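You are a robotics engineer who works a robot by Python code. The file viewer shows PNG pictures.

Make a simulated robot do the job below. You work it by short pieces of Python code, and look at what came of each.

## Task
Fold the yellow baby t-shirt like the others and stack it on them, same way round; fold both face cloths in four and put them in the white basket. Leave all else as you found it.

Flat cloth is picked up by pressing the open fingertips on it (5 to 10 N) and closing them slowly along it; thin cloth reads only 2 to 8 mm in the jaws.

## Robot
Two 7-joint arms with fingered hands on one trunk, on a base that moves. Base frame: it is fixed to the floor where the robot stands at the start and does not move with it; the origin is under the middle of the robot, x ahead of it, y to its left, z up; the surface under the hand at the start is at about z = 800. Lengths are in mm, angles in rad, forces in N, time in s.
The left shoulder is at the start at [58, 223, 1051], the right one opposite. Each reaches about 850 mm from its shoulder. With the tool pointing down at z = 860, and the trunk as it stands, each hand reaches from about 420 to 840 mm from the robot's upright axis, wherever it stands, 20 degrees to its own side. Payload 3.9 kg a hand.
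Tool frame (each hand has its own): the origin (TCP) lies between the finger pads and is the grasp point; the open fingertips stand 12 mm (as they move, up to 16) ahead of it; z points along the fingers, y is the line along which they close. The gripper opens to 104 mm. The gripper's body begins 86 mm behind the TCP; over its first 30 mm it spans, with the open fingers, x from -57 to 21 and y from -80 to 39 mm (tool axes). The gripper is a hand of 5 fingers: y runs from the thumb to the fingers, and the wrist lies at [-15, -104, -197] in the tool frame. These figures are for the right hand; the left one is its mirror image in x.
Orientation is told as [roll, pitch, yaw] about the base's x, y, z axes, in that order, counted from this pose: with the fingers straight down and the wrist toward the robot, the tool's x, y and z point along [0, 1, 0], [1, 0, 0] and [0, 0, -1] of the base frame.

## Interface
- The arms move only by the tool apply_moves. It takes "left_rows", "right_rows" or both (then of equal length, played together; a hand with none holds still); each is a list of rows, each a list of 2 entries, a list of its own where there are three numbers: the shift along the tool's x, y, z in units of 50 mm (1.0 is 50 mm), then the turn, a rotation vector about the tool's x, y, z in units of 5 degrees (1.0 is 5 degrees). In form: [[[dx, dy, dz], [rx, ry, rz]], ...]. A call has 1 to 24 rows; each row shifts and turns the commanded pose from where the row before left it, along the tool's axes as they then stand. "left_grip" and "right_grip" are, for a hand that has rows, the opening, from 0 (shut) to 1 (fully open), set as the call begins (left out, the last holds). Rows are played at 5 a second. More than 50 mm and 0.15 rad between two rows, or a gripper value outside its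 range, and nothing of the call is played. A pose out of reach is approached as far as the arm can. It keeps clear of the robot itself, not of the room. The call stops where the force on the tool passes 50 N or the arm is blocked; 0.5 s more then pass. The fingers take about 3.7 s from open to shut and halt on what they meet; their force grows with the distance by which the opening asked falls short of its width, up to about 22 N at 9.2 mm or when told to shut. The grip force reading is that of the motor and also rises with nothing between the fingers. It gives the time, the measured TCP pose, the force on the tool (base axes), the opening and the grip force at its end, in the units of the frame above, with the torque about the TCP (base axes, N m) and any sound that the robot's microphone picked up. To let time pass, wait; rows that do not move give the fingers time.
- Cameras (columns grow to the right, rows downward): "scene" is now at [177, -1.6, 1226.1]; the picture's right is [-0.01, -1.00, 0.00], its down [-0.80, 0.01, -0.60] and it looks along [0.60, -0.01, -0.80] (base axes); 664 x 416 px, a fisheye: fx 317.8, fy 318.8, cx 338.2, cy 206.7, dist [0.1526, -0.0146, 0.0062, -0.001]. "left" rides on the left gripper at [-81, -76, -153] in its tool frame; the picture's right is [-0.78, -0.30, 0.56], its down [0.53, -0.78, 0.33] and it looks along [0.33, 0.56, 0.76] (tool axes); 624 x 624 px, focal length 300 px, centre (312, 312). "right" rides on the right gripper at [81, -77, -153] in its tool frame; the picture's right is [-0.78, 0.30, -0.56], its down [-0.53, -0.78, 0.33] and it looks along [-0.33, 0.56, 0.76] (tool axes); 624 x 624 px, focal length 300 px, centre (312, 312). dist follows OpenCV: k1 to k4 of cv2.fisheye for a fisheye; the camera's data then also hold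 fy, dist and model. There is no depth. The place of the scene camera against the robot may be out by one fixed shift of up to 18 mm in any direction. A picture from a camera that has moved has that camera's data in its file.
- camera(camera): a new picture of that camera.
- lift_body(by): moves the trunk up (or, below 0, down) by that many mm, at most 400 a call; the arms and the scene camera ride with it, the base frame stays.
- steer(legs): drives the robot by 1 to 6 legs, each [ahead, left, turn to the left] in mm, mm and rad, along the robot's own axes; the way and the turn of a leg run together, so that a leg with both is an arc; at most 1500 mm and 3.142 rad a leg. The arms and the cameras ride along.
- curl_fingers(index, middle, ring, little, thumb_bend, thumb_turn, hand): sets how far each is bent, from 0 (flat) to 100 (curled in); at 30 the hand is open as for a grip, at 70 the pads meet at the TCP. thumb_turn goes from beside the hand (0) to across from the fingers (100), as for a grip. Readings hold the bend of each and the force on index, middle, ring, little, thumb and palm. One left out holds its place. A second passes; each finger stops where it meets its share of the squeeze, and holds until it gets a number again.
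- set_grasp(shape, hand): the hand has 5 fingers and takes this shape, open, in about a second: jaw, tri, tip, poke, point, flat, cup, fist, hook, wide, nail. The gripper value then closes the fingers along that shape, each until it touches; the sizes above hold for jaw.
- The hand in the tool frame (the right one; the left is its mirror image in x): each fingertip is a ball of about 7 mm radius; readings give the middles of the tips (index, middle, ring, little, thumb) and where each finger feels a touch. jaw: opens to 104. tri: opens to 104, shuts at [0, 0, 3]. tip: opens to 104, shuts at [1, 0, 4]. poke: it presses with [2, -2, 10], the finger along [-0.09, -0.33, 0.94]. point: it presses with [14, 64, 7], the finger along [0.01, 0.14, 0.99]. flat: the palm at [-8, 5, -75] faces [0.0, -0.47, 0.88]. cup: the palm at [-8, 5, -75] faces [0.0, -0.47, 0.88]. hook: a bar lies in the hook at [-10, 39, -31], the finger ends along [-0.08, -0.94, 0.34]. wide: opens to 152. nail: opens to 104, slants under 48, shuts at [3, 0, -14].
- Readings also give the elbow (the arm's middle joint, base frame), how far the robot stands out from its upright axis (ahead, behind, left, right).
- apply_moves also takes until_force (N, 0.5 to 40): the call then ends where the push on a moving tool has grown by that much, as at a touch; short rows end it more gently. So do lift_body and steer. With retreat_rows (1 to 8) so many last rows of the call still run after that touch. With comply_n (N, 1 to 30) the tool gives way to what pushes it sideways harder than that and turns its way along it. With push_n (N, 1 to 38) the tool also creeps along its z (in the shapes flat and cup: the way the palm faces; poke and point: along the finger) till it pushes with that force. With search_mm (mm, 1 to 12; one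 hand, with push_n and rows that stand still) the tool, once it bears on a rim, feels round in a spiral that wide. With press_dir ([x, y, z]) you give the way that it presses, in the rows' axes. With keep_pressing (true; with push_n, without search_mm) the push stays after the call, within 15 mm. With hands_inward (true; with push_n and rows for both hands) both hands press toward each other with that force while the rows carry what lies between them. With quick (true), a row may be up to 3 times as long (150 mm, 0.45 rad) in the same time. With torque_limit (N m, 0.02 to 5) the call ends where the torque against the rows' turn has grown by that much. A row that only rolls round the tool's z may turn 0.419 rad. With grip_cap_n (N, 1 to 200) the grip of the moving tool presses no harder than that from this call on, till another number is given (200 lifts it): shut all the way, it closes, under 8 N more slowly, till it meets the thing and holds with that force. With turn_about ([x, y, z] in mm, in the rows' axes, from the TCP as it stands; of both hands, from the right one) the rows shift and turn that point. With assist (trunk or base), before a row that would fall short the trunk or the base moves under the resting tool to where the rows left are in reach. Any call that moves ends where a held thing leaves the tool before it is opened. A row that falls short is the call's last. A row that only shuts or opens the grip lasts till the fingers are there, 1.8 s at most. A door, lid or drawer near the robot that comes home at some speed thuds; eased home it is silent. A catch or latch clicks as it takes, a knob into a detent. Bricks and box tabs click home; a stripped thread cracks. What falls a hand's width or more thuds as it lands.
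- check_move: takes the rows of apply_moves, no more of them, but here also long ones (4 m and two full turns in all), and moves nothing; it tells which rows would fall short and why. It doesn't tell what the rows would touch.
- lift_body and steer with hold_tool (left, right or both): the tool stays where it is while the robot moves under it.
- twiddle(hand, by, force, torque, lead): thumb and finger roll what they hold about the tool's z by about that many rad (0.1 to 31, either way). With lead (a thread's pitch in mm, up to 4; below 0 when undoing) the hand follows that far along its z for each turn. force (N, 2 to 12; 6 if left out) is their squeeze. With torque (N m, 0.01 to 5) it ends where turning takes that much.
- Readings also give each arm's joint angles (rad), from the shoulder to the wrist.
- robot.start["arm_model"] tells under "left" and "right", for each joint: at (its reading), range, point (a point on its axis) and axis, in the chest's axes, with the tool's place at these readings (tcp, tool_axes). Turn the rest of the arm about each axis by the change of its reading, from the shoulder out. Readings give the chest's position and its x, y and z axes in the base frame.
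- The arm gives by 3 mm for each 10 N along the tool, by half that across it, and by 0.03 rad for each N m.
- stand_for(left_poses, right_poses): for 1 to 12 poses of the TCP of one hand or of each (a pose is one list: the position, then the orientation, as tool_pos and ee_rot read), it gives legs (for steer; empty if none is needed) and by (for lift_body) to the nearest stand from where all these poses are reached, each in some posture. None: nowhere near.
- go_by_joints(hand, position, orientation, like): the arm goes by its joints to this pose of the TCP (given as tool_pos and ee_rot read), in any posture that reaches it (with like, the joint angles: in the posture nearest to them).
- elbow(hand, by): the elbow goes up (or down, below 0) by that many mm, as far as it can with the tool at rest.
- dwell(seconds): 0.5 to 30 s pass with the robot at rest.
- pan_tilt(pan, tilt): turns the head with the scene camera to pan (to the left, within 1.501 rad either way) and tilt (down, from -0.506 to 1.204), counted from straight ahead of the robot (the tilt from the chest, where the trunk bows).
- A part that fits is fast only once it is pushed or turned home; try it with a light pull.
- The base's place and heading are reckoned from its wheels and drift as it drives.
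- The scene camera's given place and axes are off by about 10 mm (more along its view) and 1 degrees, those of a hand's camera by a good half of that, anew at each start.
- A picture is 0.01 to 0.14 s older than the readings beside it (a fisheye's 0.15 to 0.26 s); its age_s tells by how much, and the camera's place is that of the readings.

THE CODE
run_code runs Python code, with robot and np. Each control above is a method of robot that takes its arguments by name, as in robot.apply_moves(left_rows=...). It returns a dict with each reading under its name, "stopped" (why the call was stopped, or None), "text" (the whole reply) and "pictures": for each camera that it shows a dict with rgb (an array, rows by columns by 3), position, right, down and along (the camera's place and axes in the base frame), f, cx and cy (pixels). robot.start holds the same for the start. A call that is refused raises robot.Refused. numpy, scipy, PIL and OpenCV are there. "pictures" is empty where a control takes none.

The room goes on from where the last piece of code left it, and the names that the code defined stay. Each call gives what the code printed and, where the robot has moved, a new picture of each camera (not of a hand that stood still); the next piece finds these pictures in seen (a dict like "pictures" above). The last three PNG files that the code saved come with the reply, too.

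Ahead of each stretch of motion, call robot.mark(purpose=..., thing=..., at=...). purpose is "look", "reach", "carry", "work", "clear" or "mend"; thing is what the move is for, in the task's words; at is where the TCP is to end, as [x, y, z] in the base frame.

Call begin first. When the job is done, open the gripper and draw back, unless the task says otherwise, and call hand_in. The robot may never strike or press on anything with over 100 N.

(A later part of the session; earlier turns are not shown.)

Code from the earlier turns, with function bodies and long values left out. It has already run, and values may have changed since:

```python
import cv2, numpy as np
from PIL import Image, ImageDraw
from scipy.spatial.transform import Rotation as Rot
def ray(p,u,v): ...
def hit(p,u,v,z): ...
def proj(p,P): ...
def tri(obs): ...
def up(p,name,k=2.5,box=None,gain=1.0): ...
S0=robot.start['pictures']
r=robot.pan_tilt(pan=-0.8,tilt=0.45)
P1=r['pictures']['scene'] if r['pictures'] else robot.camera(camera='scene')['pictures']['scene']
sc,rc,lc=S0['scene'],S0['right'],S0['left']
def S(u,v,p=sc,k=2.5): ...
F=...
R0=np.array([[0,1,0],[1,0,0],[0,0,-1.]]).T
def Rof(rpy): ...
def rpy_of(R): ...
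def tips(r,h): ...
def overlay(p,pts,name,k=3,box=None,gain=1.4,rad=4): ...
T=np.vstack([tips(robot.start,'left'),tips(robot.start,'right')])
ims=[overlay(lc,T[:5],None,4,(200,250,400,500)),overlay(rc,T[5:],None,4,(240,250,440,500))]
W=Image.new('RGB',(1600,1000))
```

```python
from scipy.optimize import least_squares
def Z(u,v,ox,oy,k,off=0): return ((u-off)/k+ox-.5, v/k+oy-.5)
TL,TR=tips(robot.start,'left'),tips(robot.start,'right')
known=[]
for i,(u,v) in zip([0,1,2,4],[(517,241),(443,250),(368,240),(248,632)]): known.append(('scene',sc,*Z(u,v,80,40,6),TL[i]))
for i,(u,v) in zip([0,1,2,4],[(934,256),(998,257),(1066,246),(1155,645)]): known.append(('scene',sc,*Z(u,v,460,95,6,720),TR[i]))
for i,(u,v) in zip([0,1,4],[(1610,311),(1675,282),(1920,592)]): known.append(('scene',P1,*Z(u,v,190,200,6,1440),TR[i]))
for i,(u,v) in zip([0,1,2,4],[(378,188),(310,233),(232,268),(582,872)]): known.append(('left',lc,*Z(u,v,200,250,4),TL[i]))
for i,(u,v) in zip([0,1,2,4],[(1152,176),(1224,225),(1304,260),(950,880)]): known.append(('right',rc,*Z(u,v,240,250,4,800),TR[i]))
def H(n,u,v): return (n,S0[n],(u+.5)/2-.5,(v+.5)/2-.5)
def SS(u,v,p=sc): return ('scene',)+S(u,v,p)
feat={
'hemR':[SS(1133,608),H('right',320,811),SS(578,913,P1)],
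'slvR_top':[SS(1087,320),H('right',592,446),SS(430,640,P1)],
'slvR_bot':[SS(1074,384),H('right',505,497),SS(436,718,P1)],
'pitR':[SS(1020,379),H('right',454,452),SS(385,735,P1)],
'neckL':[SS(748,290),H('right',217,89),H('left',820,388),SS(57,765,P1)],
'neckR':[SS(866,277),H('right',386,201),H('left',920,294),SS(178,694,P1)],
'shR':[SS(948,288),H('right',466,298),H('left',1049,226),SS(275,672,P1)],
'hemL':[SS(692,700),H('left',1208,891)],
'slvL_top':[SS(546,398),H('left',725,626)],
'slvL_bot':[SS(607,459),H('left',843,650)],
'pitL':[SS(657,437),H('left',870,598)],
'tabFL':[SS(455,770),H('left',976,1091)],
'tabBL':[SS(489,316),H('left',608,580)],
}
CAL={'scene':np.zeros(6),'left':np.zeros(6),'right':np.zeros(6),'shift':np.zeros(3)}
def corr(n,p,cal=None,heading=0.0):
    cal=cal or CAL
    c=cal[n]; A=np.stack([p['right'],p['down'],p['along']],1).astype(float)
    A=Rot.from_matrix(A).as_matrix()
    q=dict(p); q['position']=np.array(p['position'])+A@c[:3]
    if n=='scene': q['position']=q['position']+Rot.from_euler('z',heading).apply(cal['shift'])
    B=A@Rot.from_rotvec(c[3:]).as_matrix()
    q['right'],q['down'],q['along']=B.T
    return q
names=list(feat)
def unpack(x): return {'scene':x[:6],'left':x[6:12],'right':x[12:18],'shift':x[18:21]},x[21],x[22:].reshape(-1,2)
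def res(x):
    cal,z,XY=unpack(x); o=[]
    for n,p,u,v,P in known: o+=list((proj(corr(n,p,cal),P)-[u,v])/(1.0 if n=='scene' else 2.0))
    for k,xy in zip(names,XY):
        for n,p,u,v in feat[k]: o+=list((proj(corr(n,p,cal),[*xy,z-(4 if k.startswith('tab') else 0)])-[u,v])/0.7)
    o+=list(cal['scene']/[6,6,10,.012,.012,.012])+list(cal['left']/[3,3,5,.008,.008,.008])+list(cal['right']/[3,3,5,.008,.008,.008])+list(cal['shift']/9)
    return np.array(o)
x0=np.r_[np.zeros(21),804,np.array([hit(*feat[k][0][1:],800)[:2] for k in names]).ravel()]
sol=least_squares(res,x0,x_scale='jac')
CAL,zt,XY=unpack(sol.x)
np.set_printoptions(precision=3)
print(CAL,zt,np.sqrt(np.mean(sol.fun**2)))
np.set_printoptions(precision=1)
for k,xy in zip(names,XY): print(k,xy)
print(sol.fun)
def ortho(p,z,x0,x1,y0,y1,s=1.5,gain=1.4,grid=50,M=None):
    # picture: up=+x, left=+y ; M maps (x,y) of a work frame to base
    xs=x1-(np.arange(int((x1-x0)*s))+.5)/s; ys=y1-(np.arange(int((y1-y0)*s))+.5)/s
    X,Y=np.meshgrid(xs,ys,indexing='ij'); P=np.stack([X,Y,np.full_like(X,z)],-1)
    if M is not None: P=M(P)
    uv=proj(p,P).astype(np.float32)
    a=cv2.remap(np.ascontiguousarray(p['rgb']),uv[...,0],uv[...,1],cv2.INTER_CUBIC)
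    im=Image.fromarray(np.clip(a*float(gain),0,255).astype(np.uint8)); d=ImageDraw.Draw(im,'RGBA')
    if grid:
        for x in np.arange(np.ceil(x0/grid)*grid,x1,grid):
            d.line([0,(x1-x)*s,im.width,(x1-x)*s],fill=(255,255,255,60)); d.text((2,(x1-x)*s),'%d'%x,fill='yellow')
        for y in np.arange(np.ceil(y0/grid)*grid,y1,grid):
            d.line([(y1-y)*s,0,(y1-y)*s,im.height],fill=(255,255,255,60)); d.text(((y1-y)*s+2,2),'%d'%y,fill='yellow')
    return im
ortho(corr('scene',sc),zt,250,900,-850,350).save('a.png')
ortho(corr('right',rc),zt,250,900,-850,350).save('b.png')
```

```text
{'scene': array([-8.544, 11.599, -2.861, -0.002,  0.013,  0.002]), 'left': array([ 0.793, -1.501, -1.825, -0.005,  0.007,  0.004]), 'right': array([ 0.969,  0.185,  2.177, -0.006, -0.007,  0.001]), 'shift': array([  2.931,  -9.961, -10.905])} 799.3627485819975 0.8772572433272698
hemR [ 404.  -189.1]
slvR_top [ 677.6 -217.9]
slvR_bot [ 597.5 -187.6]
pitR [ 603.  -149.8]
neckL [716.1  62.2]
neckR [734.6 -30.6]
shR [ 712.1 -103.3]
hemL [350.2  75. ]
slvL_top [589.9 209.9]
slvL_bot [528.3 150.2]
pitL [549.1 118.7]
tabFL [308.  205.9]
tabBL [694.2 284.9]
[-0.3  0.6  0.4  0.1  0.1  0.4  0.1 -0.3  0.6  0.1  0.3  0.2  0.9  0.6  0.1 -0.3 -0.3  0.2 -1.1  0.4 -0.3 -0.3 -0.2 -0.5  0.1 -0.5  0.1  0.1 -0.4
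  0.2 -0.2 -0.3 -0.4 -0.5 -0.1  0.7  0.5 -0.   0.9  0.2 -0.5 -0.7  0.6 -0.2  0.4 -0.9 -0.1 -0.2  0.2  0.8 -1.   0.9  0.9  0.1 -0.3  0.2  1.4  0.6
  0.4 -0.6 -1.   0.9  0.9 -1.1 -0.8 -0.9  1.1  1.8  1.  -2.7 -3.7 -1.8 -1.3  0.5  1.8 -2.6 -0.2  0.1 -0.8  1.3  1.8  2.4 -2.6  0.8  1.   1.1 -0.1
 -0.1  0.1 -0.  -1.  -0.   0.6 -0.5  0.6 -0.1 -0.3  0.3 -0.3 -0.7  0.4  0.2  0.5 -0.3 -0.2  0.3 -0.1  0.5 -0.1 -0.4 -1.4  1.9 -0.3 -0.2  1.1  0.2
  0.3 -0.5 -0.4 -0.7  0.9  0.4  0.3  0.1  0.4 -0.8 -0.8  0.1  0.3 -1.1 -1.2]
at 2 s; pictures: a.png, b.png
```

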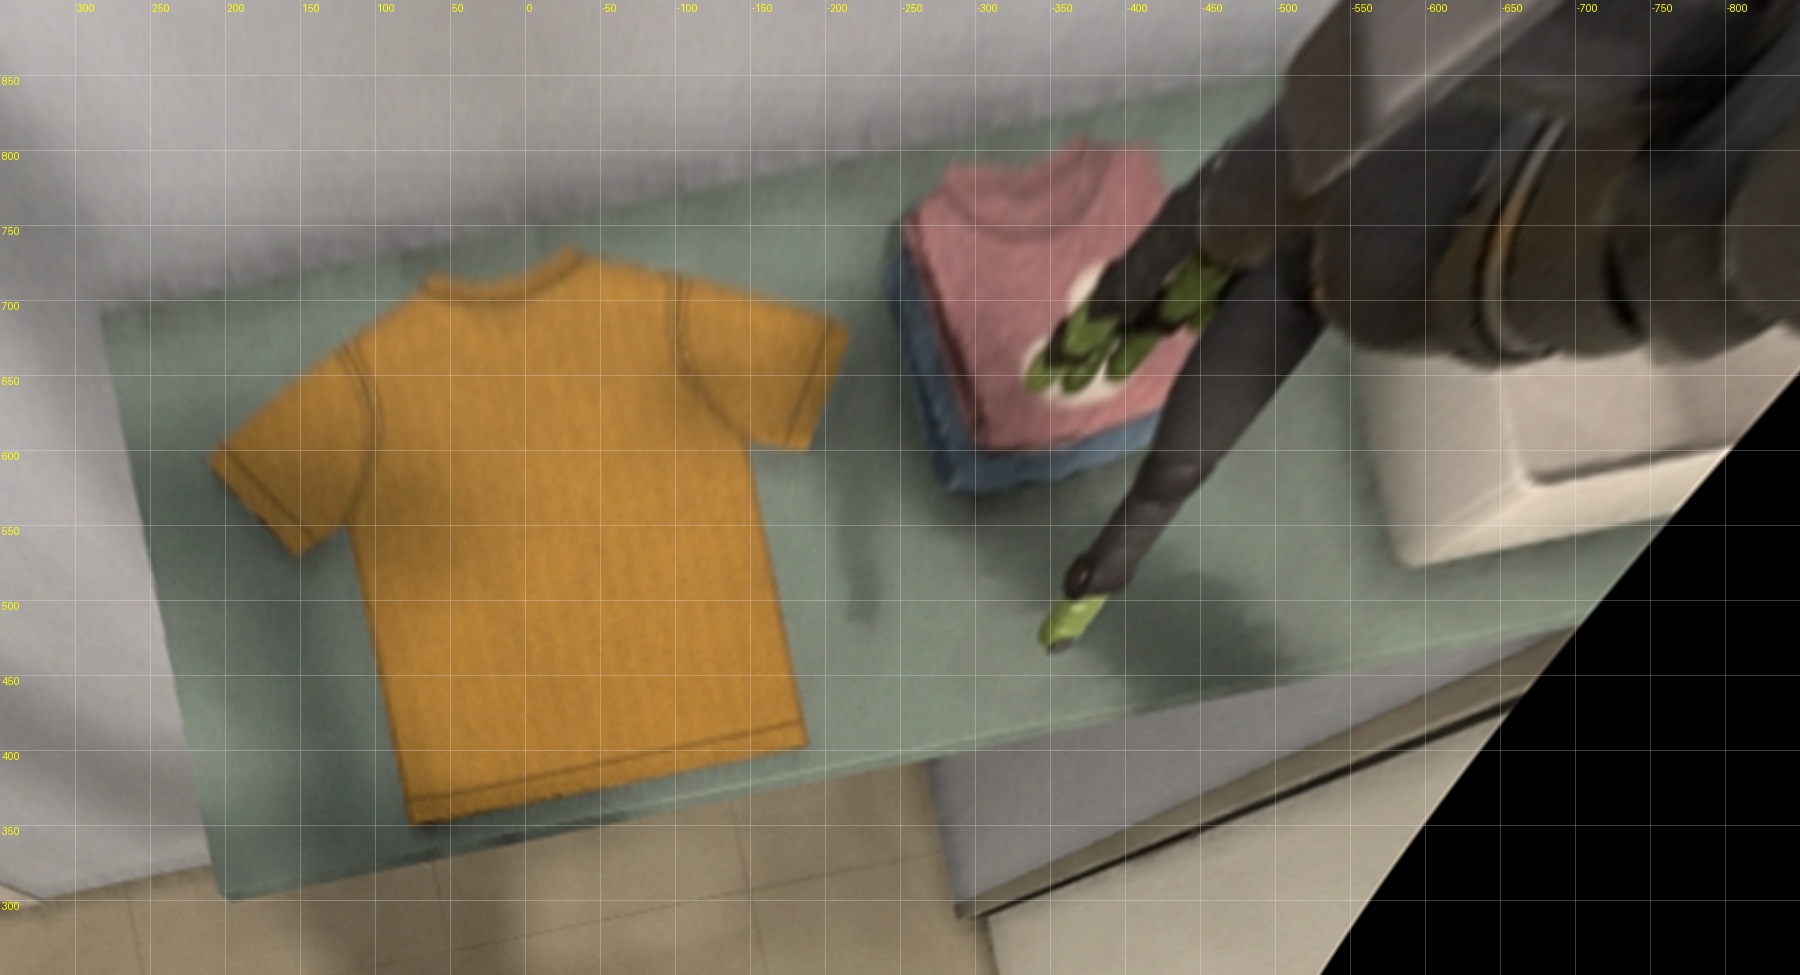

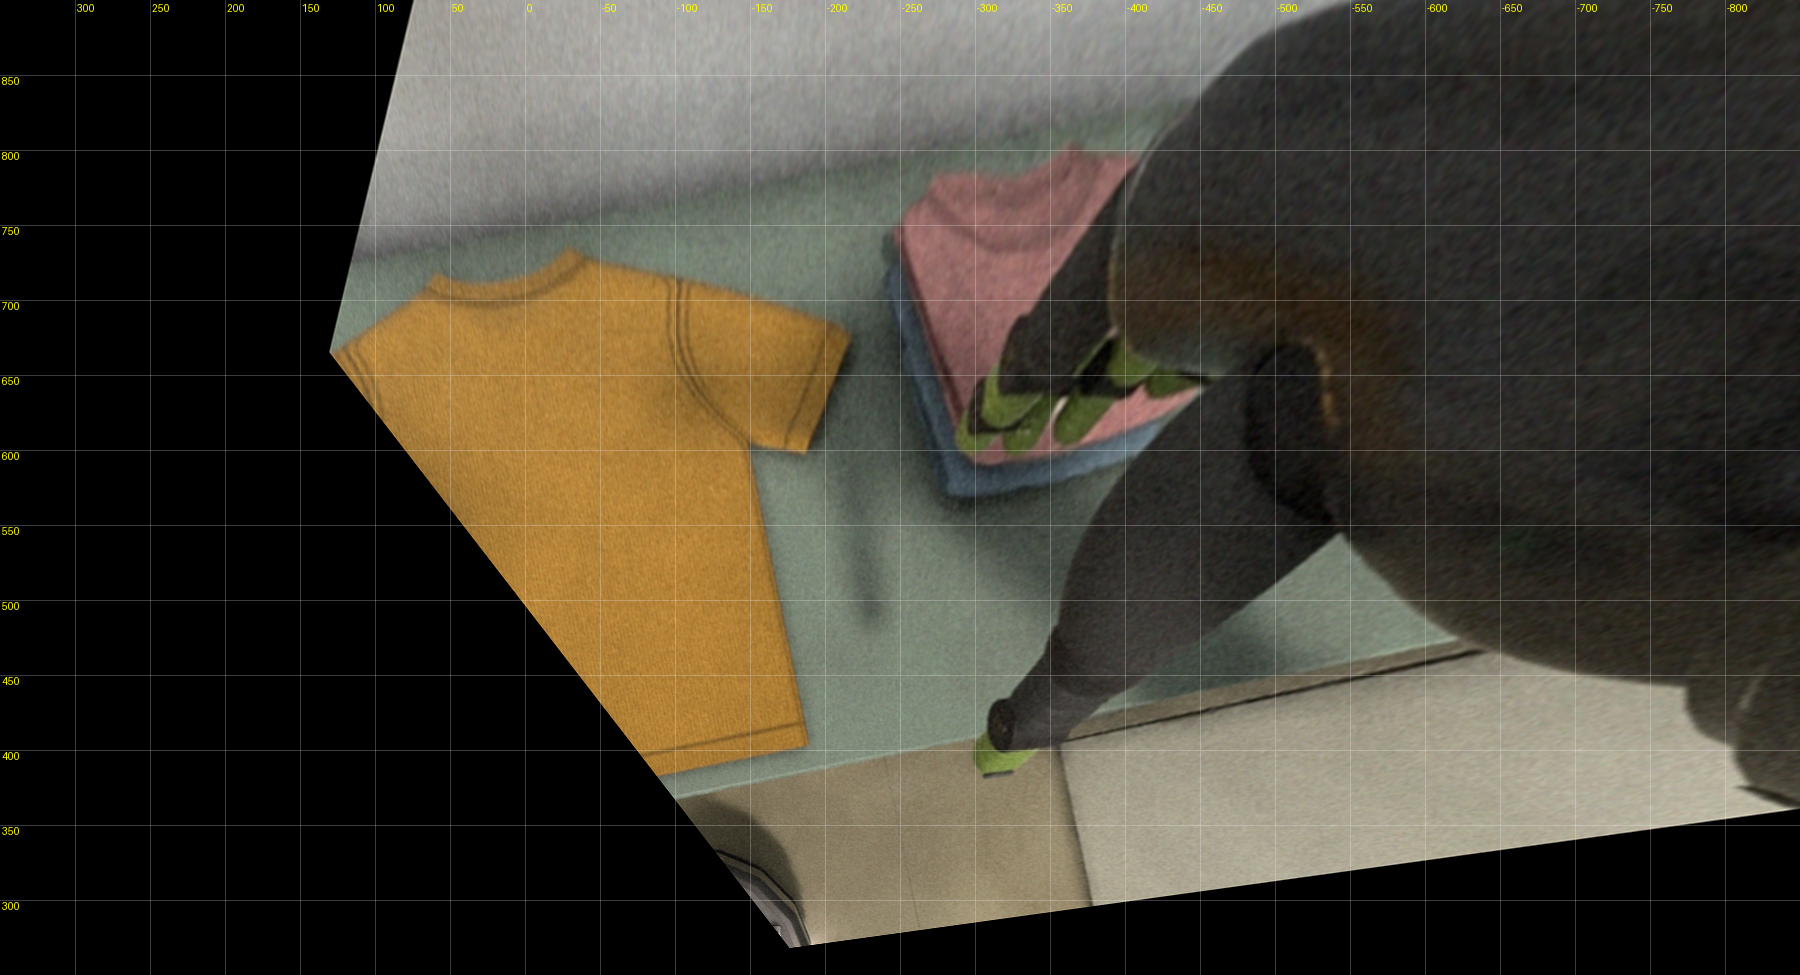

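```python
AW=0.197
RW=Rot.from_euler('z',AW).as_matrix()
def W2B(P): return np.asarray(P,float)@RW.T
def B2W(P): return np.asarray(P,float)@RW
def hitu(p,u,v,U):
    o=B2W(p['position']); w=B2W(ray(p,u,v)); return o+w*(U-o[0])/w[0]
def hw(p,u,v,z): return B2W(hit(p,u,v,z))
for k,xy in zip(names,XY): print(k,B2W([*xy,zt]))
c1=corr('scene',P1); c0=corr('scene',sc); cr=corr('right',rc); cl=corr('left',lc)
q=lambda u,v:((u+.5)/2.5-.5,(v+.5)/2.5-.5)
sb=hitu(c1,*q(212,203),737); print('shelf back left top',sb, 'bottom',hitu(c1,*q(216,236),737))
for n,(u,v) in dict(FL=(386,272),FR=(918,177),BR=(790,147),orange_l=(380,203),orange_f=(512,230),orange_r=(610,190),purple_l=(622,165),purple_r=(772,170)).items(): print(n,hw(c1,*q(u,v),sb[2]))
print('bracket bottom',hitu(c1,*q(265,365),737),hitu(c0,*q(1048,6),737),hitu(cr,410,12,737))
print('corner wall',hitu(c1,*q(790,60),737),hitu(c0,*q(1500,190),737))
print('floor side wall',hw(c1,*q(905,875),0),hw(c1,*q(765,792),0),hw(c1,*q(1230,1035),0),hw(c0,*q(1340,778),0))
print('floor back wall',hw(c0,*q(270,768),0),hw(c0,*q(450,742),0))
# stack
for n,o in dict(neckL=[(c0,*q(1130,246)),(cr,688/2,409/2)],neckR=[(c0,*q(1212,238)),(cr,772/2,461/2)]).items():
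    X,e=tri(o); print(n,B2W(X),e)
print('basket',hw(c0,*q(1546,463),796),hw(c1,*q(882,572),796))
ortho(c0,825,450,800,-650,-300,s=3,M=W2B).save('a.png')
ortho(cr,825,450,800,-650,-300,s=3,M=W2B).save('b.png')
up(P1,'c.png',k=7,box=(140,15,330,105),gain=1.3)
```

```text
hemR [ 359.1 -264.5  799.4]
slvR_top [ 621.8 -346.3  799.4]
slvR_bot [ 549.3 -300.9  799.4]
pitR [ 562.  -264.9  799.4]
neckL [714.4 -79.2 799.4]
neckR [ 714.4 -173.8  799.4]
shR [ 678.1 -240.7  799.4]
hemL [358.1   5.1 799.4]
slvL_top [619.6  90.4 799.4]
slvL_bot [547.5  43.9 799.4]
pitL [561.7   8.9 799.4]
tabFL [342.4 141.6 799.4]
tabBL [736.6 143.5 799.4]
shelf back left top [ 737.  -301.4 1130. ] bottom [ 737.  -300.1 1108.3]
FL [ 503.9 -302.  1130. ]
FR [ 505.4 -838.6 1130. ]
BR [ 669.2 -851.5 1130. ]
orange_l [ 645.3 -376.1 1130. ]
orange_f [ 529.3 -394.1 1130. ]
orange_r [ 582.9 -517.4 1130. ]
purple_l [ 657.2 -598.3 1130. ]
purple_r [ 582.1 -705.9 1130. ]
bracket bottom [ 737.  -315.5 1011. ] [ 737.  -317.2 1010.5] [ 737.  -331.  1008.2]
corner wall [ 737.  -929.2 1215.9] [ 737. -934.  835.]
floor side wall [ 354.8 -933.1    0. ] [ 660.6 -926.5    0. ] [-255.2 -968.9    0. ] [ 345.1 -932.1    0. ]
floor back wall [732.6 824.6   0. ] [731.4 493.4   0. ]
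neckL [ 666.9 -398.   834.1] [0.8264202634518023, 0.8264202634518835]
neckR [ 654.5 -469.   846. ] [0.2742631210328767, 0.27426312103312445]
basket [ 399.7 -688.2  796. ] [ 398.2 -683.4  796. ]
at 2 s; pictures: a.png, b.png, c.png
```

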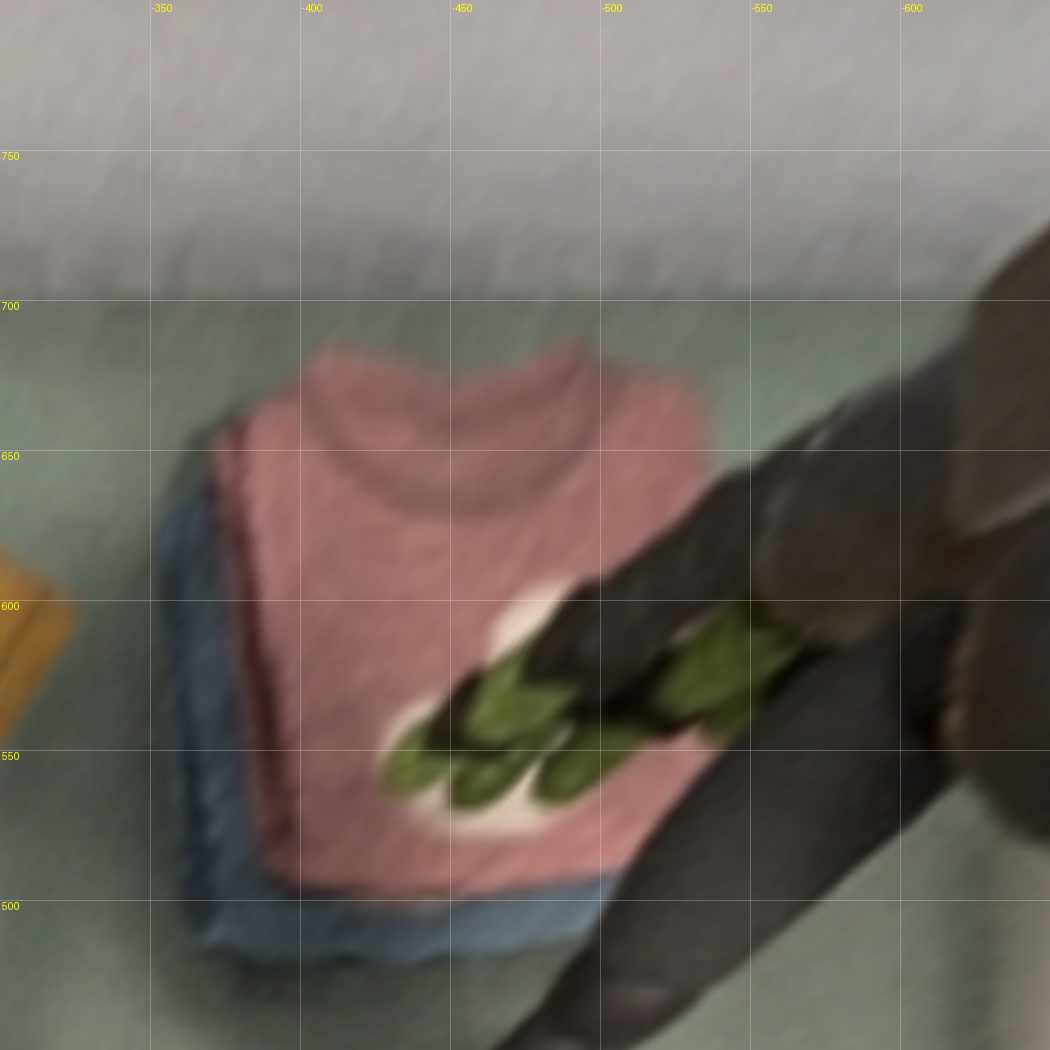

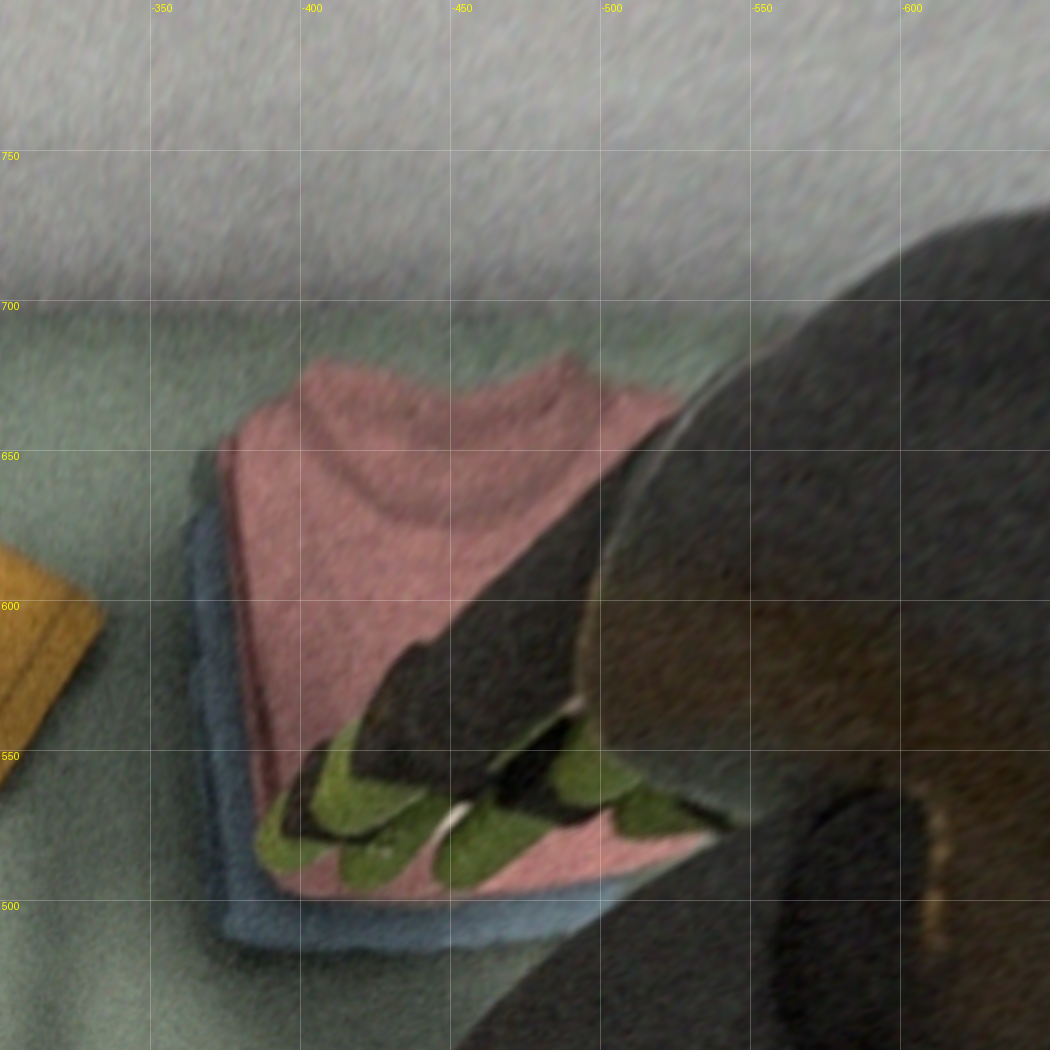

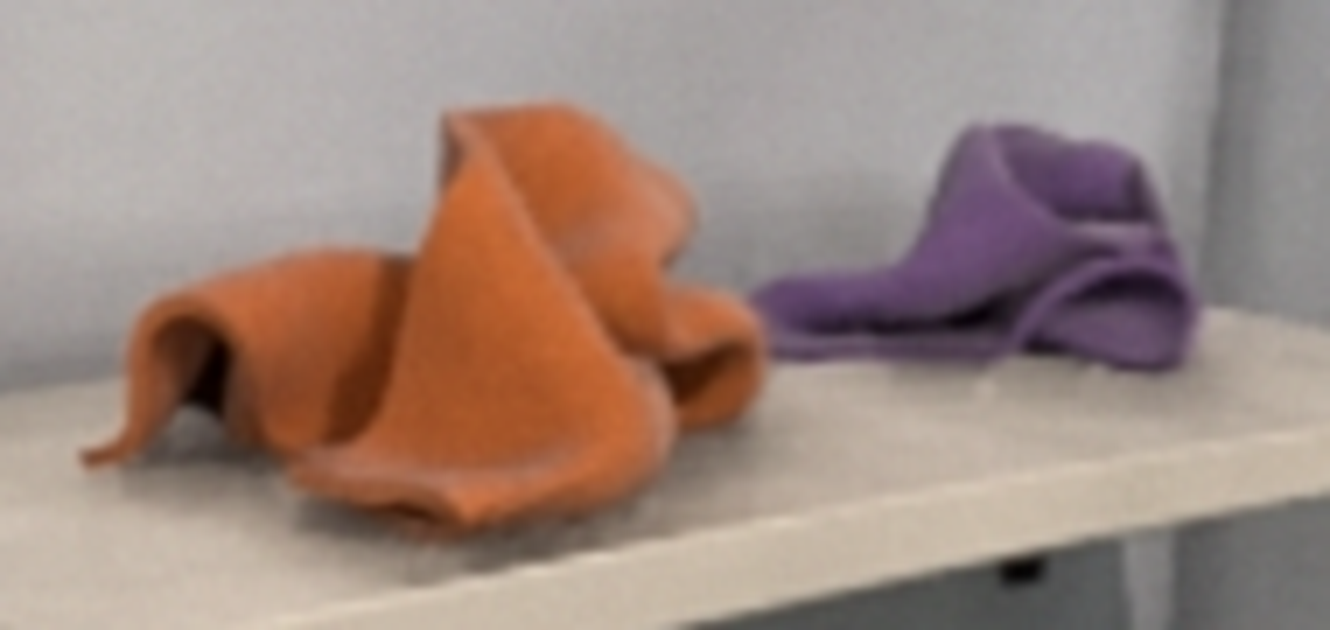

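```python
AM=robot.start['arm_model']
def fk(h,qv):
    m=AM[h]; R=np.eye(3); t=np.zeros(3); pts=[]; axs=[]
    for i in range(7):
        p=R@np.array(m['point'][i])+t; a=R@np.array(m['axis'][i]); a/=np.linalg.norm(a)
        pts.append(p); axs.append(a)
        D=Rot.from_rotvec(a*(qv[i]-m['at'][i])).as_matrix()
        R=D@R; t=D@(t-p)+p
    TA=Rot.from_matrix(np.array(m['tool_axes']).T).as_matrix()
    return R@np.array(m['tcp'])+t, R@TA, np.array(pts), np.array(axs)
def chest_of(r): return np.array(r['chest position']), Rot.from_matrix(np.array(r['chest axes']).T).as_matrix()
def chest_at(u,v,head=0.0,dz=0.0):
    Rz=Rot.from_euler('z',AW+head).as_matrix()
    return W2B([u,v,0])+Rz@np.array([20,0,1056.7+dz]), Rz@Rot.from_euler('y',0.169).as_matrix()
def ik(h,P,R,ch,q0,it=60,center=0.02):
    cp,cR=ch; Pc=cR.T@(P-cp); Rc=cR.T@R
    lo,hi=np.array(AM[h]['range']).T; qv=np.array(q0,float)
    for k in range(it):
        p,Rr,pts,axs=fk(h,qv)
        e=np.r_[(Pc-p)/300,Rot.from_matrix(Rc@Rr.T).as_rotvec()]
        if np.linalg.norm(e)<1e-3 and k>3: break
        J=np.vstack([np.cross(axs,p-pts).T/300,axs.T])
        mg=np.minimum(qv-lo,hi-qv); w=np.clip(mg/0.3,0.03,1)
        Jw=J*w; Ji=(Jw.T@np.linalg.inv(Jw@J.T+1e-3*np.eye(6)))
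        g=np.where(qv-lo<0.3,0.3-(qv-lo),0)-np.where(hi-qv<0.3,0.3-(hi-qv),0)
        N=np.eye(7)-np.linalg.pinv(J)@J
        dq=Ji@e+N@g*0.3; dq*=min(1,0.3/np.abs(dq).max())
        qv=np.clip(qv+dq,lo,hi)
    p,Rr,pts,axs=fk(h,qv)
    err=np.linalg.norm(Pc-p); ea=np.linalg.norm(Rot.from_matrix(Rc@Rr.T).as_rotvec())
    return qv,err,ea,B2W(pts@cR.T+cp)
def RT(yaw,tilt=0,roll=0):
    # orientation in the counter frame: yaw (deg), tilt>0 swings the fingers toward the finger side (tool y), roll about tool y
    return RW@Rot.from_euler('z',yaw,degrees=True).as_matrix()@R0@Rot.from_euler('x',-tilt,degrees=True).as_matrix()@Rot.from_euler('y',roll,degrees=True).as_matrix()
print(B2W(RT(0,30)[:,2]),B2W(RT(90,30)[:,2]),B2W(RT(0,0,30)[:,2]))
def chain(h,poses,ch,q0=None,n=5,start=None):
    qv=np.array(q0 if q0 is not None else AM[h]['at']); lo,hi=np.array(AM[h]['range']).T
    p,Rr,_,_=fk(h,qv); P0=ch[1]@p+ch[0]; Ra=ch[1]@Rr
    for Pw,R in poses:
        P=W2B(Pw); rv=Rot.from_matrix(Ra.T@R).as_rotvec()
        for s in np.linspace(0,1,n+1)[1:]:
            qv,err,ea,pts=ik(h,P0+(P-P0)*s,Ra@Rot.from_rotvec(rv*s).as_matrix(),ch,qv)
        P0,Ra=P,R
        print(h,np.array(Pw),'err %.0f %.2f'%(err,ea),'marg %.2f j%d'%(np.minimum(qv-lo,hi-qv).min(),np.minimum(qv-lo,hi-qv).argmin()+1),'elb',pts[3].round(),'wr',pts[5].round(),np.round(qv,1))
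    return qv
for ur in (-60,0):
    ch=chest_at(ur,-128); print('stand',ur)
    chain('left',[([610,65,810],RT(-90)),([610,-48,900],RT(-90)),([610,-160,820],RT(-90,-30)),([610,-320,810],RT(-90)),([610,-95,820],RT(-90,40)),([385,-60,810],RT(0)),([690,-60,820],RT(0,20))],ch)
    chain('right',[([385,-10,810],RT(90)),([385,-80,825],RT(90,45)),([385,-250,810],RT(90)),([385,-180,825],RT(90,-45)),([385,-196,810],RT(0)),([690,-196,820],RT(0,20)),([550,-128,900],RT(90)),([550,-128,810],RT(180)),([550,-128,1000],RT(180)),([450,-250,1020],RT(90,20)),([430,-450,1000],RT(0,60)),([620,-450,980],RT(0,70)),([500,-450,850],RT(0,45))],ch)
```

```text
[ 0.5 -0.  -0.9] [ 0.   0.5 -0.9] [-0.   0.5 -0.9]
stand -60
left [610  65 810] err 1 0.00 marg 0.09 j4 elb [ 323.  134. 1028.] wr [ 623.  169. 1007.] [ 1.6  0.2 -0.6  0.1  1.2 -1.6 -1.6]
left [610 -48 900] err 0 0.00 marg 0.22 j4 elb [ 326.   86. 1058.] wr [ 625.   56. 1097.] [ 1.7  0.  -0.6  0.3  1.2 -1.6 -1.4]
left [ 610 -160  820] err 32 0.08 marg 0.06 j2 elb [ 301.  -30. 1044.] wr [ 579. -151. 1043.] [ 1.7 -0.3 -0.9  0.2  1.  -1.5 -1.1]
left [ 610 -320  810] err 48 0.11 marg 0.04 j2 elb [ 296.  -39. 1025.] wr [ 558. -190. 1005.] [ 1.6 -0.4 -1.5  0.2  2.  -1.1 -1.1]
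left [610 -95 820] err 22 0.04 marg 0.00 j4 elb [320.  86. 989.] wr [614.  99. 916.] [ 1.5  0.  -0.9  0.   2.3 -1.5 -1.8]
left [385 -60 810] err 209 0.68 marg 0.00 j2 elb [ 291.  -51. 1030.] wr [ 573. -161. 1011.] [ 1.7 -0.4 -1.6  0.   1.5 -1.4 -0. ]
left [690 -60 820] err 162 0.34 marg 0.00 j2 elb [ 289.  -51. 1014.] wr [ 570. -161.  980.] [ 1.6 -0.4 -1.6  0.   1.4 -0.6  0.2]
right [385 -10 810] err 0 0.00 marg 0.58 j2 elb [ 300. -390.  930.] wr [ 400. -114. 1007.] [ 1.3  0.2 -1.2  1.6  1.3 -1.2 -0.3]
right [385 -80 825] err 0 0.00 marg 0.77 j4 elb [ 184. -494.  822.] wr [ 400. -293.  891.] [ 0.8  0.5 -0.8  1.7  1.9 -0.9 -1.1]
right [ 385 -250  810] err 0 0.00 marg 0.63 j4 elb [ 207. -576.  935.] wr [ 400. -354. 1007.] [ 1.2  0.8 -1.   1.9  1.6 -1.3 -0.7]
right [ 385 -180  825] err 0 0.00 marg 0.19 j6 elb [ 319. -405. 1008.] wr [ 400. -114. 1038.] [ 1.6  0.2 -1.4  1.6  1.4 -1.8 -0.2]
right [ 385 -196  810] err 0 0.00 marg 0.27 j6 elb [ 268. -509.  953.] wr [ 281. -211. 1007.] [ 1.4  0.6 -1.4  2.2  0.7 -1.7  1.5]
right [ 690 -196  820] err 0 0.00 marg 0.68 j2 elb [ 308. -423.  970.] wr [ 524. -211.  970.] [ 1.5  0.3 -1.4  1.1  0.4 -1.   1.1]
right [ 550 -128  900] err 0 0.00 marg 0.62 j2 elb [ 322. -404. 1043.] wr [ 565. -232. 1097.] [ 1.7  0.2 -1.3  0.9  1.9 -1.4 -0.9]
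right [ 550 -128  810] err 65 0.11 marg 0.00 j4 elb [ 294. -215. 1014.] wr [ 578. -109.  998.] [ 1.7 -0.4 -2.3  0.   2.5 -2.  -2.8]
right [ 550 -128 1000] err 22 0.39 marg 0.00 j6 elb [ 295. -230. 1121.] wr [ 569. -135. 1208.] [ 2.  -0.3 -2.4  0.   2.8 -2.  -2.7]
right [ 450 -250 1020] err 0 0.00 marg 0.24 j5 elb [ 216. -584. 1127.] wr [ 465. -416. 1170.] [ 2.1  0.8 -1.7  1.5  2.6 -1.1 -1.1]
right [ 430 -450 1000] err 0 0.00 marg 0.03 j4 elb [  -7. -678. 1030.] wr [ 207. -465. 1008.] [ 2.4  1.7 -2.4  2.5 -0.4 -0.9  1.8]
right [ 620 -450  980] err 0 0.00 marg 0.32 j3 elb [ 179. -623. 1085.] wr [ 399. -465.  949.] [ 2.   1.  -2.2  1.8 -0.7 -1.   2.4]
right [ 500 -450  850] err 0 0.00 marg 0.26 j3 elb [ 106. -661. 1060.] wr [ 287. -465.  916.] [ 1.9  1.3 -2.3  2.1 -0.5 -0.9  2.1]
stand 0
left [610  65 810] err 0 0.00 marg 0.33 j6 elb [336. 222. 931.] wr [ 625.  169. 1007.] [ 1.3  0.4 -0.6  1.   1.4 -1.7 -1.2]
left [610 -48 900] err 0 0.00 marg 0.30 j6 elb [370. 162. 972.] wr [ 625.   56. 1097.] [ 1.4  0.2 -0.7  1.   1.4 -1.7 -0.9]
left [ 610 -160  820] err 0 0.00 marg 0.13 j2 elb [ 368.   -9. 1023.] wr [ 625. -168. 1043.] [ 1.6 -0.3 -1.   0.4  1.1 -1.6 -1. ]
left [ 610 -320  810] err 47 0.08 marg 0.00 j2 elb [ 351.  -51. 1028.] wr [ 629. -169. 1005.] [ 1.7 -0.4 -1.5  0.1  2.1 -1.2 -1.2]
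left [610 -95 820] err 39 0.19 marg 0.00 j4 elb [378.  71. 982.] wr [672.  74. 908.] [ 1.5 -0.  -1.2  0.   2.5 -1.7 -1.8]
left [385 -60 810] err 245 0.77 marg 0.00 j2 elb [ 351.  -51. 1025.] wr [ 632. -161. 1002.] [ 1.7 -0.4 -1.6  0.   1.5 -1.4 -0.1]
left [690 -60 820] err 172 0.43 marg 0.00 j2 elb [ 350.  -51. 1020.] wr [ 631. -161.  991.] [ 1.6 -0.4 -1.6  0.   1.5 -0.7  0.1]
right [385 -10 810] err 0 0.00 marg 0.61 j2 elb [ 355. -401.  920.] wr [ 400. -114. 1007.] [ 1.3  0.2 -1.2  1.8  1.3 -1.2 -0.1]
right [385 -80 825] err 0 0.00 marg 0.54 j4 elb [ 220. -528.  827.] wr [ 400. -293.  891.] [ 0.7  0.6 -0.9  2.   1.9 -0.7 -1. ]
right [ 385 -250  810] err 0 0.00 marg 0.40 j4 elb [ 239. -604.  946.] wr [ 400. -354. 1007.] [ 1.2  0.9 -1.   2.1  1.6 -1.2 -0.5]
right [ 385 -180  825] err 0 0.00 marg 0.19 j6 elb [ 377. -415. 1009.] wr [ 400. -114. 1038.] [ 1.6  0.3 -1.5  1.8  1.5 -1.8 -0. ]
right [ 385 -196  810] err 0 0.00 marg 0.11 j4 elb [ 334. -506.  966.] wr [ 281. -211. 1007.] [ 1.4  0.6 -1.5  2.4  0.7 -1.8  1.7]
right [ 690 -196  820] err 0 0.00 marg 0.81 j2 elb [ 358. -464.  979.] wr [ 524. -211.  970.] [ 1.5  0.4 -1.5  1.5  0.4 -1.1  1.3]
right [ 550 -128  900] err 0 0.00 marg 0.80 j2 elb [ 368. -459. 1056.] wr [ 565. -232. 1097.] [ 1.7  0.4 -1.4  1.3  1.9 -1.2 -0.7]
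right [ 550 -128  810] err 8 0.02 marg 0.00 j6 elb [ 364. -234. 1034.] wr [ 643. -118. 1010.] [ 1.7 -0.3 -2.3  0.2  2.6 -2.  -2.6]
right [ 550 -128 1000] err 46 0.33 marg 0.00 j6 elb [ 352. -229. 1131.] wr [ 624. -118. 1205.] [ 2.1 -0.3 -2.4  0.1  2.9 -2.  -2.6]
right [ 450 -250 1020] err 0 0.00 marg 0.24 j5 elb [ 238. -613. 1132.] wr [ 465. -416. 1170.] [ 2.2  1.  -1.8  1.8  2.6 -1.  -1. ]
right [ 430 -450 1000] err 73 0.14 marg 0.00 j4 elb [ -32. -656.  969.] wr [ 228. -502.  996.] [ 2.4  2.  -2.3  2.5 -0.3 -0.7  1.5]
right [ 620 -450  980] err 0 0.00 marg 0.30 j3 elb [ 194. -648. 1078.] wr [ 399. -465.  949.] [ 2.   1.2 -2.3  2.  -0.8 -1.1  2.3]
right [ 500 -450  850] err 0 0.00 marg 0.19 j4 elb [ 111. -675. 1046.] wr [ 287. -465.  916.] [ 1.9  1.5 -2.3  2.3 -0.5 -0.9  2. ]
at 2 s; pictures: none, as the robot has not moved
```

```python
for ur,vr in ((0,-200),(30,-240)):
    ch=chest_at(ur,vr); print('stand',ur,vr)
    chain('left',[([610,65,810],RT(-70)),([610,-48,900],RT(-70,-10)),([610,-160,820],RT(-70,-20)),([610,-320,810],RT(-65)),([610,-208,900],RT(-65,15)),([610,-95,820],RT(-65,35)),([380,-65,810],RT(-45)),([536,-65,950],RT(-45)),([690,-65,825],RT(-45,-20))],ch)
    chain('right',[([385,-10,810],RT(90)),([385,-80,825],RT(90,45)),([385,-250,810],RT(90)),([385,-180,825],RT(90,-45)),([380,-191,810],RT(45)),([536,-191,950],RT(45)),([690,-191,825],RT(45,-20)),([550,-128,900],RT(90)),([550,-128,812],RT(180,-15)),([500,-150,1000],RT(150,-15)),([450,-250,1020],RT(70,0)),([480,-400,1000],RT(0,50)),([620,-450,980],RT(0,70)),([500,-450,850],RT(0,45))],ch)
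```

```text
stand 0 -200
left [610  65 810] err 0 0.00 marg 0.44 j6 elb [301. 199. 917.] wr [ 588.  168. 1007.] [ 1.2  0.6 -0.5  1.1  1.4 -1.6 -1. ]
left [610 -48 900] err 0 0.00 marg 0.28 j6 elb [357. 133. 971.] wr [ 601.   22. 1112.] [ 1.4  0.4 -0.7  1.2  1.2 -1.7 -0.6]
left [ 610 -160  820] err 0 0.00 marg 0.38 j6 elb [373.  40. 961.] wr [ 614. -126. 1041.] [ 1.4  0.1 -0.9  1.   1.1 -1.6 -0.5]
left [ 610 -320  810] err 0 0.00 marg 0.30 j2 elb [360. -23. 932.] wr [ 579. -219. 1007.] [ 1.3 -0.1 -0.8  1.   1.  -1.3 -0.4]
left [ 610 -208  900] err 0 0.00 marg 0.63 j2 elb [347.  87. 909.] wr [ 559.  -64. 1063.] [ 1.2  0.2 -0.6  1.4  1.2 -1.3 -0.4]
left [610 -95 820] err 0 0.00 marg 0.83 j2 elb [259. 154. 826.] wr [540.  91. 922.] [ 0.8  0.4 -0.3  1.4  1.5 -1.1 -0.9]
left [380 -65 810] err 0 0.00 marg 0.10 j4 elb [191. 244. 847.] wr [ 317.   20. 1007.] [ 0.7  0.8 -0.5  2.4  1.  -1.5  0.3]
left [536 -65 950] err 0 0.00 marg 0.29 j6 elb [324. 179. 937.] wr [ 473.   19. 1147.] [ 1.3  0.5 -0.6  1.8  1.2 -1.7  0.1]
left [690 -65 825] err 0 0.00 marg 0.41 j4 elb [ 384.   30. 1015.] wr [ 679.  -33. 1046.] [ 1.6  0.1 -0.8  0.4  1.  -1.5 -0.5]
right [385 -10 810] err 0 0.00 marg 0.41 j2 elb [ 363. -405.  930.] wr [ 400. -114. 1007.] [ 1.3  0.  -1.3  1.6  1.2 -1.2 -0.1]
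right [385 -80 825] err 0 0.00 marg 0.61 j4 elb [ 255. -550.  821.] wr [ 400. -293.  891.] [ 0.8  0.5 -1.   1.9  1.7 -0.6 -0.8]
right [ 385 -250  810] err 0 0.00 marg 0.42 j4 elb [ 289. -629.  943.] wr [ 400. -354. 1007.] [ 1.3  0.7 -1.2  2.1  1.5 -1.2 -0.3]
right [ 385 -180  825] err 0 0.00 marg 0.23 j6 elb [ 385. -417. 1021.] wr [ 400. -114. 1038.] [ 1.6  0.  -1.5  1.6  1.5 -1.8  0. ]
right [ 380 -191  810] err 0 0.00 marg 0.24 j4 elb [ 333. -573.  954.] wr [ 317. -276. 1007.] [ 1.4  0.5 -1.4  2.3  0.8 -1.4  0.9]
right [ 536 -191  950] err 0 0.00 marg 0.67 j6 elb [ 365. -539. 1043.] wr [ 473. -275. 1147.] [ 1.7  0.4 -1.2  1.7  1.3 -1.3  0.4]
right [ 690 -191  825] err 15 0.03 marg 0.19 j4 elb [ 375. -337. 1044.] wr [ 658. -230. 1045.] [ 1.7 -0.2 -1.3  0.2  1.4 -1.3 -0.4]
right [ 550 -128  900] err 0 0.00 marg 0.56 j2 elb [ 382. -457. 1010.] wr [ 565. -232. 1097.] [ 1.6  0.2 -1.1  1.2  1.6 -1.3 -0.6]
right [ 550 -128  812] err 0 0.00 marg 0.08 j2 elb [ 362. -300. 1032.] wr [ 600. -113. 1030.] [ 1.7 -0.3 -1.4  0.4  1.7 -1.9 -2.4]
right [ 500 -150 1000] err 0 0.00 marg 0.16 j6 elb [ 374. -393. 1133.] wr [ 551. -162. 1218.] [ 2.  -0.  -1.4  0.9  2.1 -1.9 -1.5]
right [ 450 -250 1020] err 0 0.00 marg 0.67 j4 elb [ 309. -618. 1132.] wr [ 428. -353. 1217.] [ 2.   0.7 -1.4  1.8  1.9 -1.2 -0. ]
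right [ 480 -400 1000] err 44 0.10 marg 0.00 j4 elb [ 208. -715. 1050.] wr [ 292. -424. 1046.] [ 1.7  1.2 -1.6  2.5  0.  -1.5  1.6]
right [ 620 -450  980] err 0 0.00 marg 0.45 j4 elb [ 223. -704. 1012.] wr [ 399. -465.  949.] [ 1.5  1.1 -1.7  2.1 -0.7 -1.1  2. ]
right [ 500 -450  850] err 0 0.00 marg 0.12 j4 elb [ 169. -729. 1008.] wr [ 287. -465.  916.] [ 1.4  1.3 -1.8  2.4 -0.4 -1.2  1.8]
stand 30 -240
left [610  65 810] err 0 0.00 marg 0.40 j6 elb [302. 189. 910.] wr [ 588.  168. 1007.] [ 1.1  0.7 -0.5  1.2  1.4 -1.6 -1. ]
left [610 -48 900] err 0 0.00 marg 0.24 j6 elb [365. 133. 958.] wr [ 601.   22. 1112.] [ 1.4  0.5 -0.7  1.3  1.3 -1.8 -0.6]
left [ 610 -160  820] err 0 0.00 marg 0.33 j6 elb [390.  52. 942.] wr [ 614. -126. 1041.] [ 1.4  0.3 -0.9  1.2  1.1 -1.7 -0.5]
left [ 610 -320  810] err 0 0.00 marg 0.46 j2 elb [382. -12. 906.] wr [ 579. -219. 1007.] [ 1.2  0.1 -0.9  1.3  1.  -1.3 -0.3]
left [ 610 -208  900] err 0 0.00 marg 0.66 j6 elb [358.  89. 897.] wr [ 559.  -64. 1063.] [ 1.2  0.4 -0.6  1.6  1.2 -1.3 -0.3]
left [610 -95 820] err 0 0.00 marg 0.89 j6 elb [258. 148. 823.] wr [540.  91. 922.] [ 0.7  0.5 -0.3  1.5  1.6 -1.1 -0.9]
left [380 -65 810] err 0 0.00 marg 0.01 j4 elb [169. 250. 877.] wr [ 317.   20. 1007.] [ 0.5  1.  -0.4  2.5  1.1 -1.4  0.3]
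left [536 -65 950] err 0 0.00 marg 0.29 j6 elb [325. 180. 937.] wr [ 473.   19. 1147.] [ 1.2  0.7 -0.5  1.9  1.3 -1.7  0.1]
left [690 -65 825] err 0 0.00 marg 0.44 j6 elb [399.  59. 976.] wr [ 679.  -33. 1046.] [ 1.5  0.3 -0.8  0.8  1.  -1.6 -0.4]
right [385 -10 810] err 0 0.00 marg 0.29 j2 elb [ 389. -408.  933.] wr [ 400. -114. 1007.] [ 1.4 -0.1 -1.3  1.6  1.2 -1.2  0. ]
right [385 -80 825] err 0 0.00 marg 0.57 j4 elb [ 305. -575.  831.] wr [ 400. -293.  891.] [ 0.9  0.4 -1.2  1.9  1.5 -0.5 -0.6]
right [ 385 -250  810] err 0 0.00 marg 0.35 j4 elb [ 341. -646.  951.] wr [ 400. -354. 1007.] [ 1.3  0.7 -1.3  2.2  1.4 -1.1 -0.1]
right [ 385 -180  825] err 0 0.00 marg 0.27 j6 elb [ 412. -417. 1032.] wr [ 400. -114. 1038.] [ 1.7 -0.1 -1.6  1.6  1.5 -1.7  0.1]
right [ 380 -191  810] err 0 0.00 marg 0.23 j4 elb [ 389. -568.  973.] wr [ 317. -276. 1007.] [ 1.5  0.4 -1.5  2.3  0.8 -1.4  1.1]
right [ 536 -191  950] err 0 0.00 marg 0.69 j6 elb [ 402. -557. 1061.] wr [ 473. -275. 1147.] [ 1.8  0.4 -1.3  1.7  1.3 -1.3  0.6]
right [ 690 -191  825] err 4 0.01 marg 0.08 j2 elb [ 392. -339. 1048.] wr [ 673. -226. 1046.] [ 1.7 -0.3 -1.3  0.1  1.4 -1.3 -0.4]
right [ 550 -128  900] err 0 0.00 marg 0.51 j2 elb [ 413. -479. 1008.] wr [ 565. -232. 1097.] [ 1.6  0.1 -1.2  1.3  1.6 -1.3 -0.5]
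right [ 550 -128  812] err 0 0.00 marg 0.04 j2 elb [ 386. -328. 1029.] wr [ 600. -113. 1030.] [ 1.7 -0.4 -1.4  0.5  1.7 -1.8 -2.2]
right [ 500 -150 1000] err 0 0.00 marg 0.19 j6 elb [ 402. -411. 1130.] wr [ 551. -162. 1218.] [ 2.  -0.1 -1.4  1.   2.1 -1.8 -1.4]
right [ 450 -250 1020] err 0 0.00 marg 0.59 j4 elb [ 352. -636. 1140.] wr [ 428. -353. 1217.] [ 2.   0.6 -1.4  1.9  1.8 -1.2  0.2]
right [ 480 -400 1000] err 72 0.19 marg 0.00 j4 elb [ 290. -721. 1063.] wr [ 318. -419. 1047.] [ 1.8  1.  -1.7  2.5  0.  -1.7  1.6]
right [ 620 -450  980] err 0 0.00 marg 0.33 j4 elb [ 275. -731. 1026.] wr [ 399. -465.  949.] [ 1.6  1.  -1.8  2.2 -0.6 -1.3  1.9]
right [ 500 -450  850] err 0 0.00 marg 0.02 j4 elb [ 238. -751. 1005.] wr [ 287. -465.  916.] [ 1.5  1.1 -2.   2.5 -0.5 -1.4  1.8]
at 2 s; pictures: none, as the robot has not moved
```

```python
from scipy.interpolate import CubicSpline, PchipInterpolator
from scipy.spatial.transform import RotationSpline, Slerp
LAST=r
def brief(r,hands=('left','right')):
    global LAST; LAST=r
    print('t',r['clock'],'stopped:',r['stopped'], {k:v for k,v in r.items() if 'sound' in k or 'heard' in k})
    for h in hands:
        R=Rof(r[h+'_ee_rot'])
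        print(' ',h,'W',B2W(r[h+'_tool_pos']),'z',np.round(B2W(R[:,2]),2).tolist(),'y',np.round(B2W(R[:,1]),2).tolist(),'F',B2W(r[h+'_contact_force']),'w',r[h+'_grip_width'],'gf',r[h+'_finger_force'],'ff',r[h+'_finger forces'],'elb',B2W(r[h+'_elbow']).round(),'q',r[h+'_joint angles'])
    return r
def pose(h,r=None):
    r=r or LAST
    return B2W(r[h+'_tool_pos']),Rof(r[h+'_ee_rot'])
def cam(n):
    p=robot.camera(camera=n)['pictures'][n]
    return corr(n,p,heading=LAST['robot x, y, heading'][2])
robot.mark(purpose='reach',thing='yellow baby t-shirt',at=W2B([450,-434,933]).tolist())
r=robot.pan_tilt(pan=0.0,tilt=0.8)
r=brief(robot.steer(legs=[[28.6,-188.1,0.195]]))
print(r['robot x, y, heading'],B2W([*r['robot x, y, heading'][:2],0]))
c=cam('scene'); ortho(c,797,280,780,-950,200,M=W2B).save('a.png')
c_r=cam('right'); ortho(c_r,830,280,780,-950,200,M=W2B).save('b.png')
c_l=cam('left'); ortho(c_l,799,280,780,-950,200,M=W2B).save('c.png')
```

```text
t 5.1 stopped: None {}
  left W [ 462.9   11.  1019.9] z [-0.0, 0.0, -1.0] y [1.0, -0.0, -0.0] F [-0.  -0.1  0.1] w 103.7 gf 0.1 ff [0.1, 0.0, 0.0, 0.0, 0.1, 0.1] elb [ 308.  257. 1027.] q [1.576, 0.799, -0.723, 2.159, 1.21, -2.014, 1.042]
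  right W [ 451.5 -437.   932.7] z [-0.0, 0.0, -1.0] y [1.0, -0.0, -0.0] F [0.  0.1 0.1] w 103.7 gf 0.1 ff [0.0, 0.1, 0.1, 0.0, 0.0, 0.0] elb [ 227. -698. 1003.] q [1.361, 1.086, -0.808, 2.313, 1.136, -1.705, 1.023]
[46.7, -182.0, 0.194] [  10.2 -187.6    0. ]
at 5 s; pictures: scene, right, left, a.png, b.png, c.png
```

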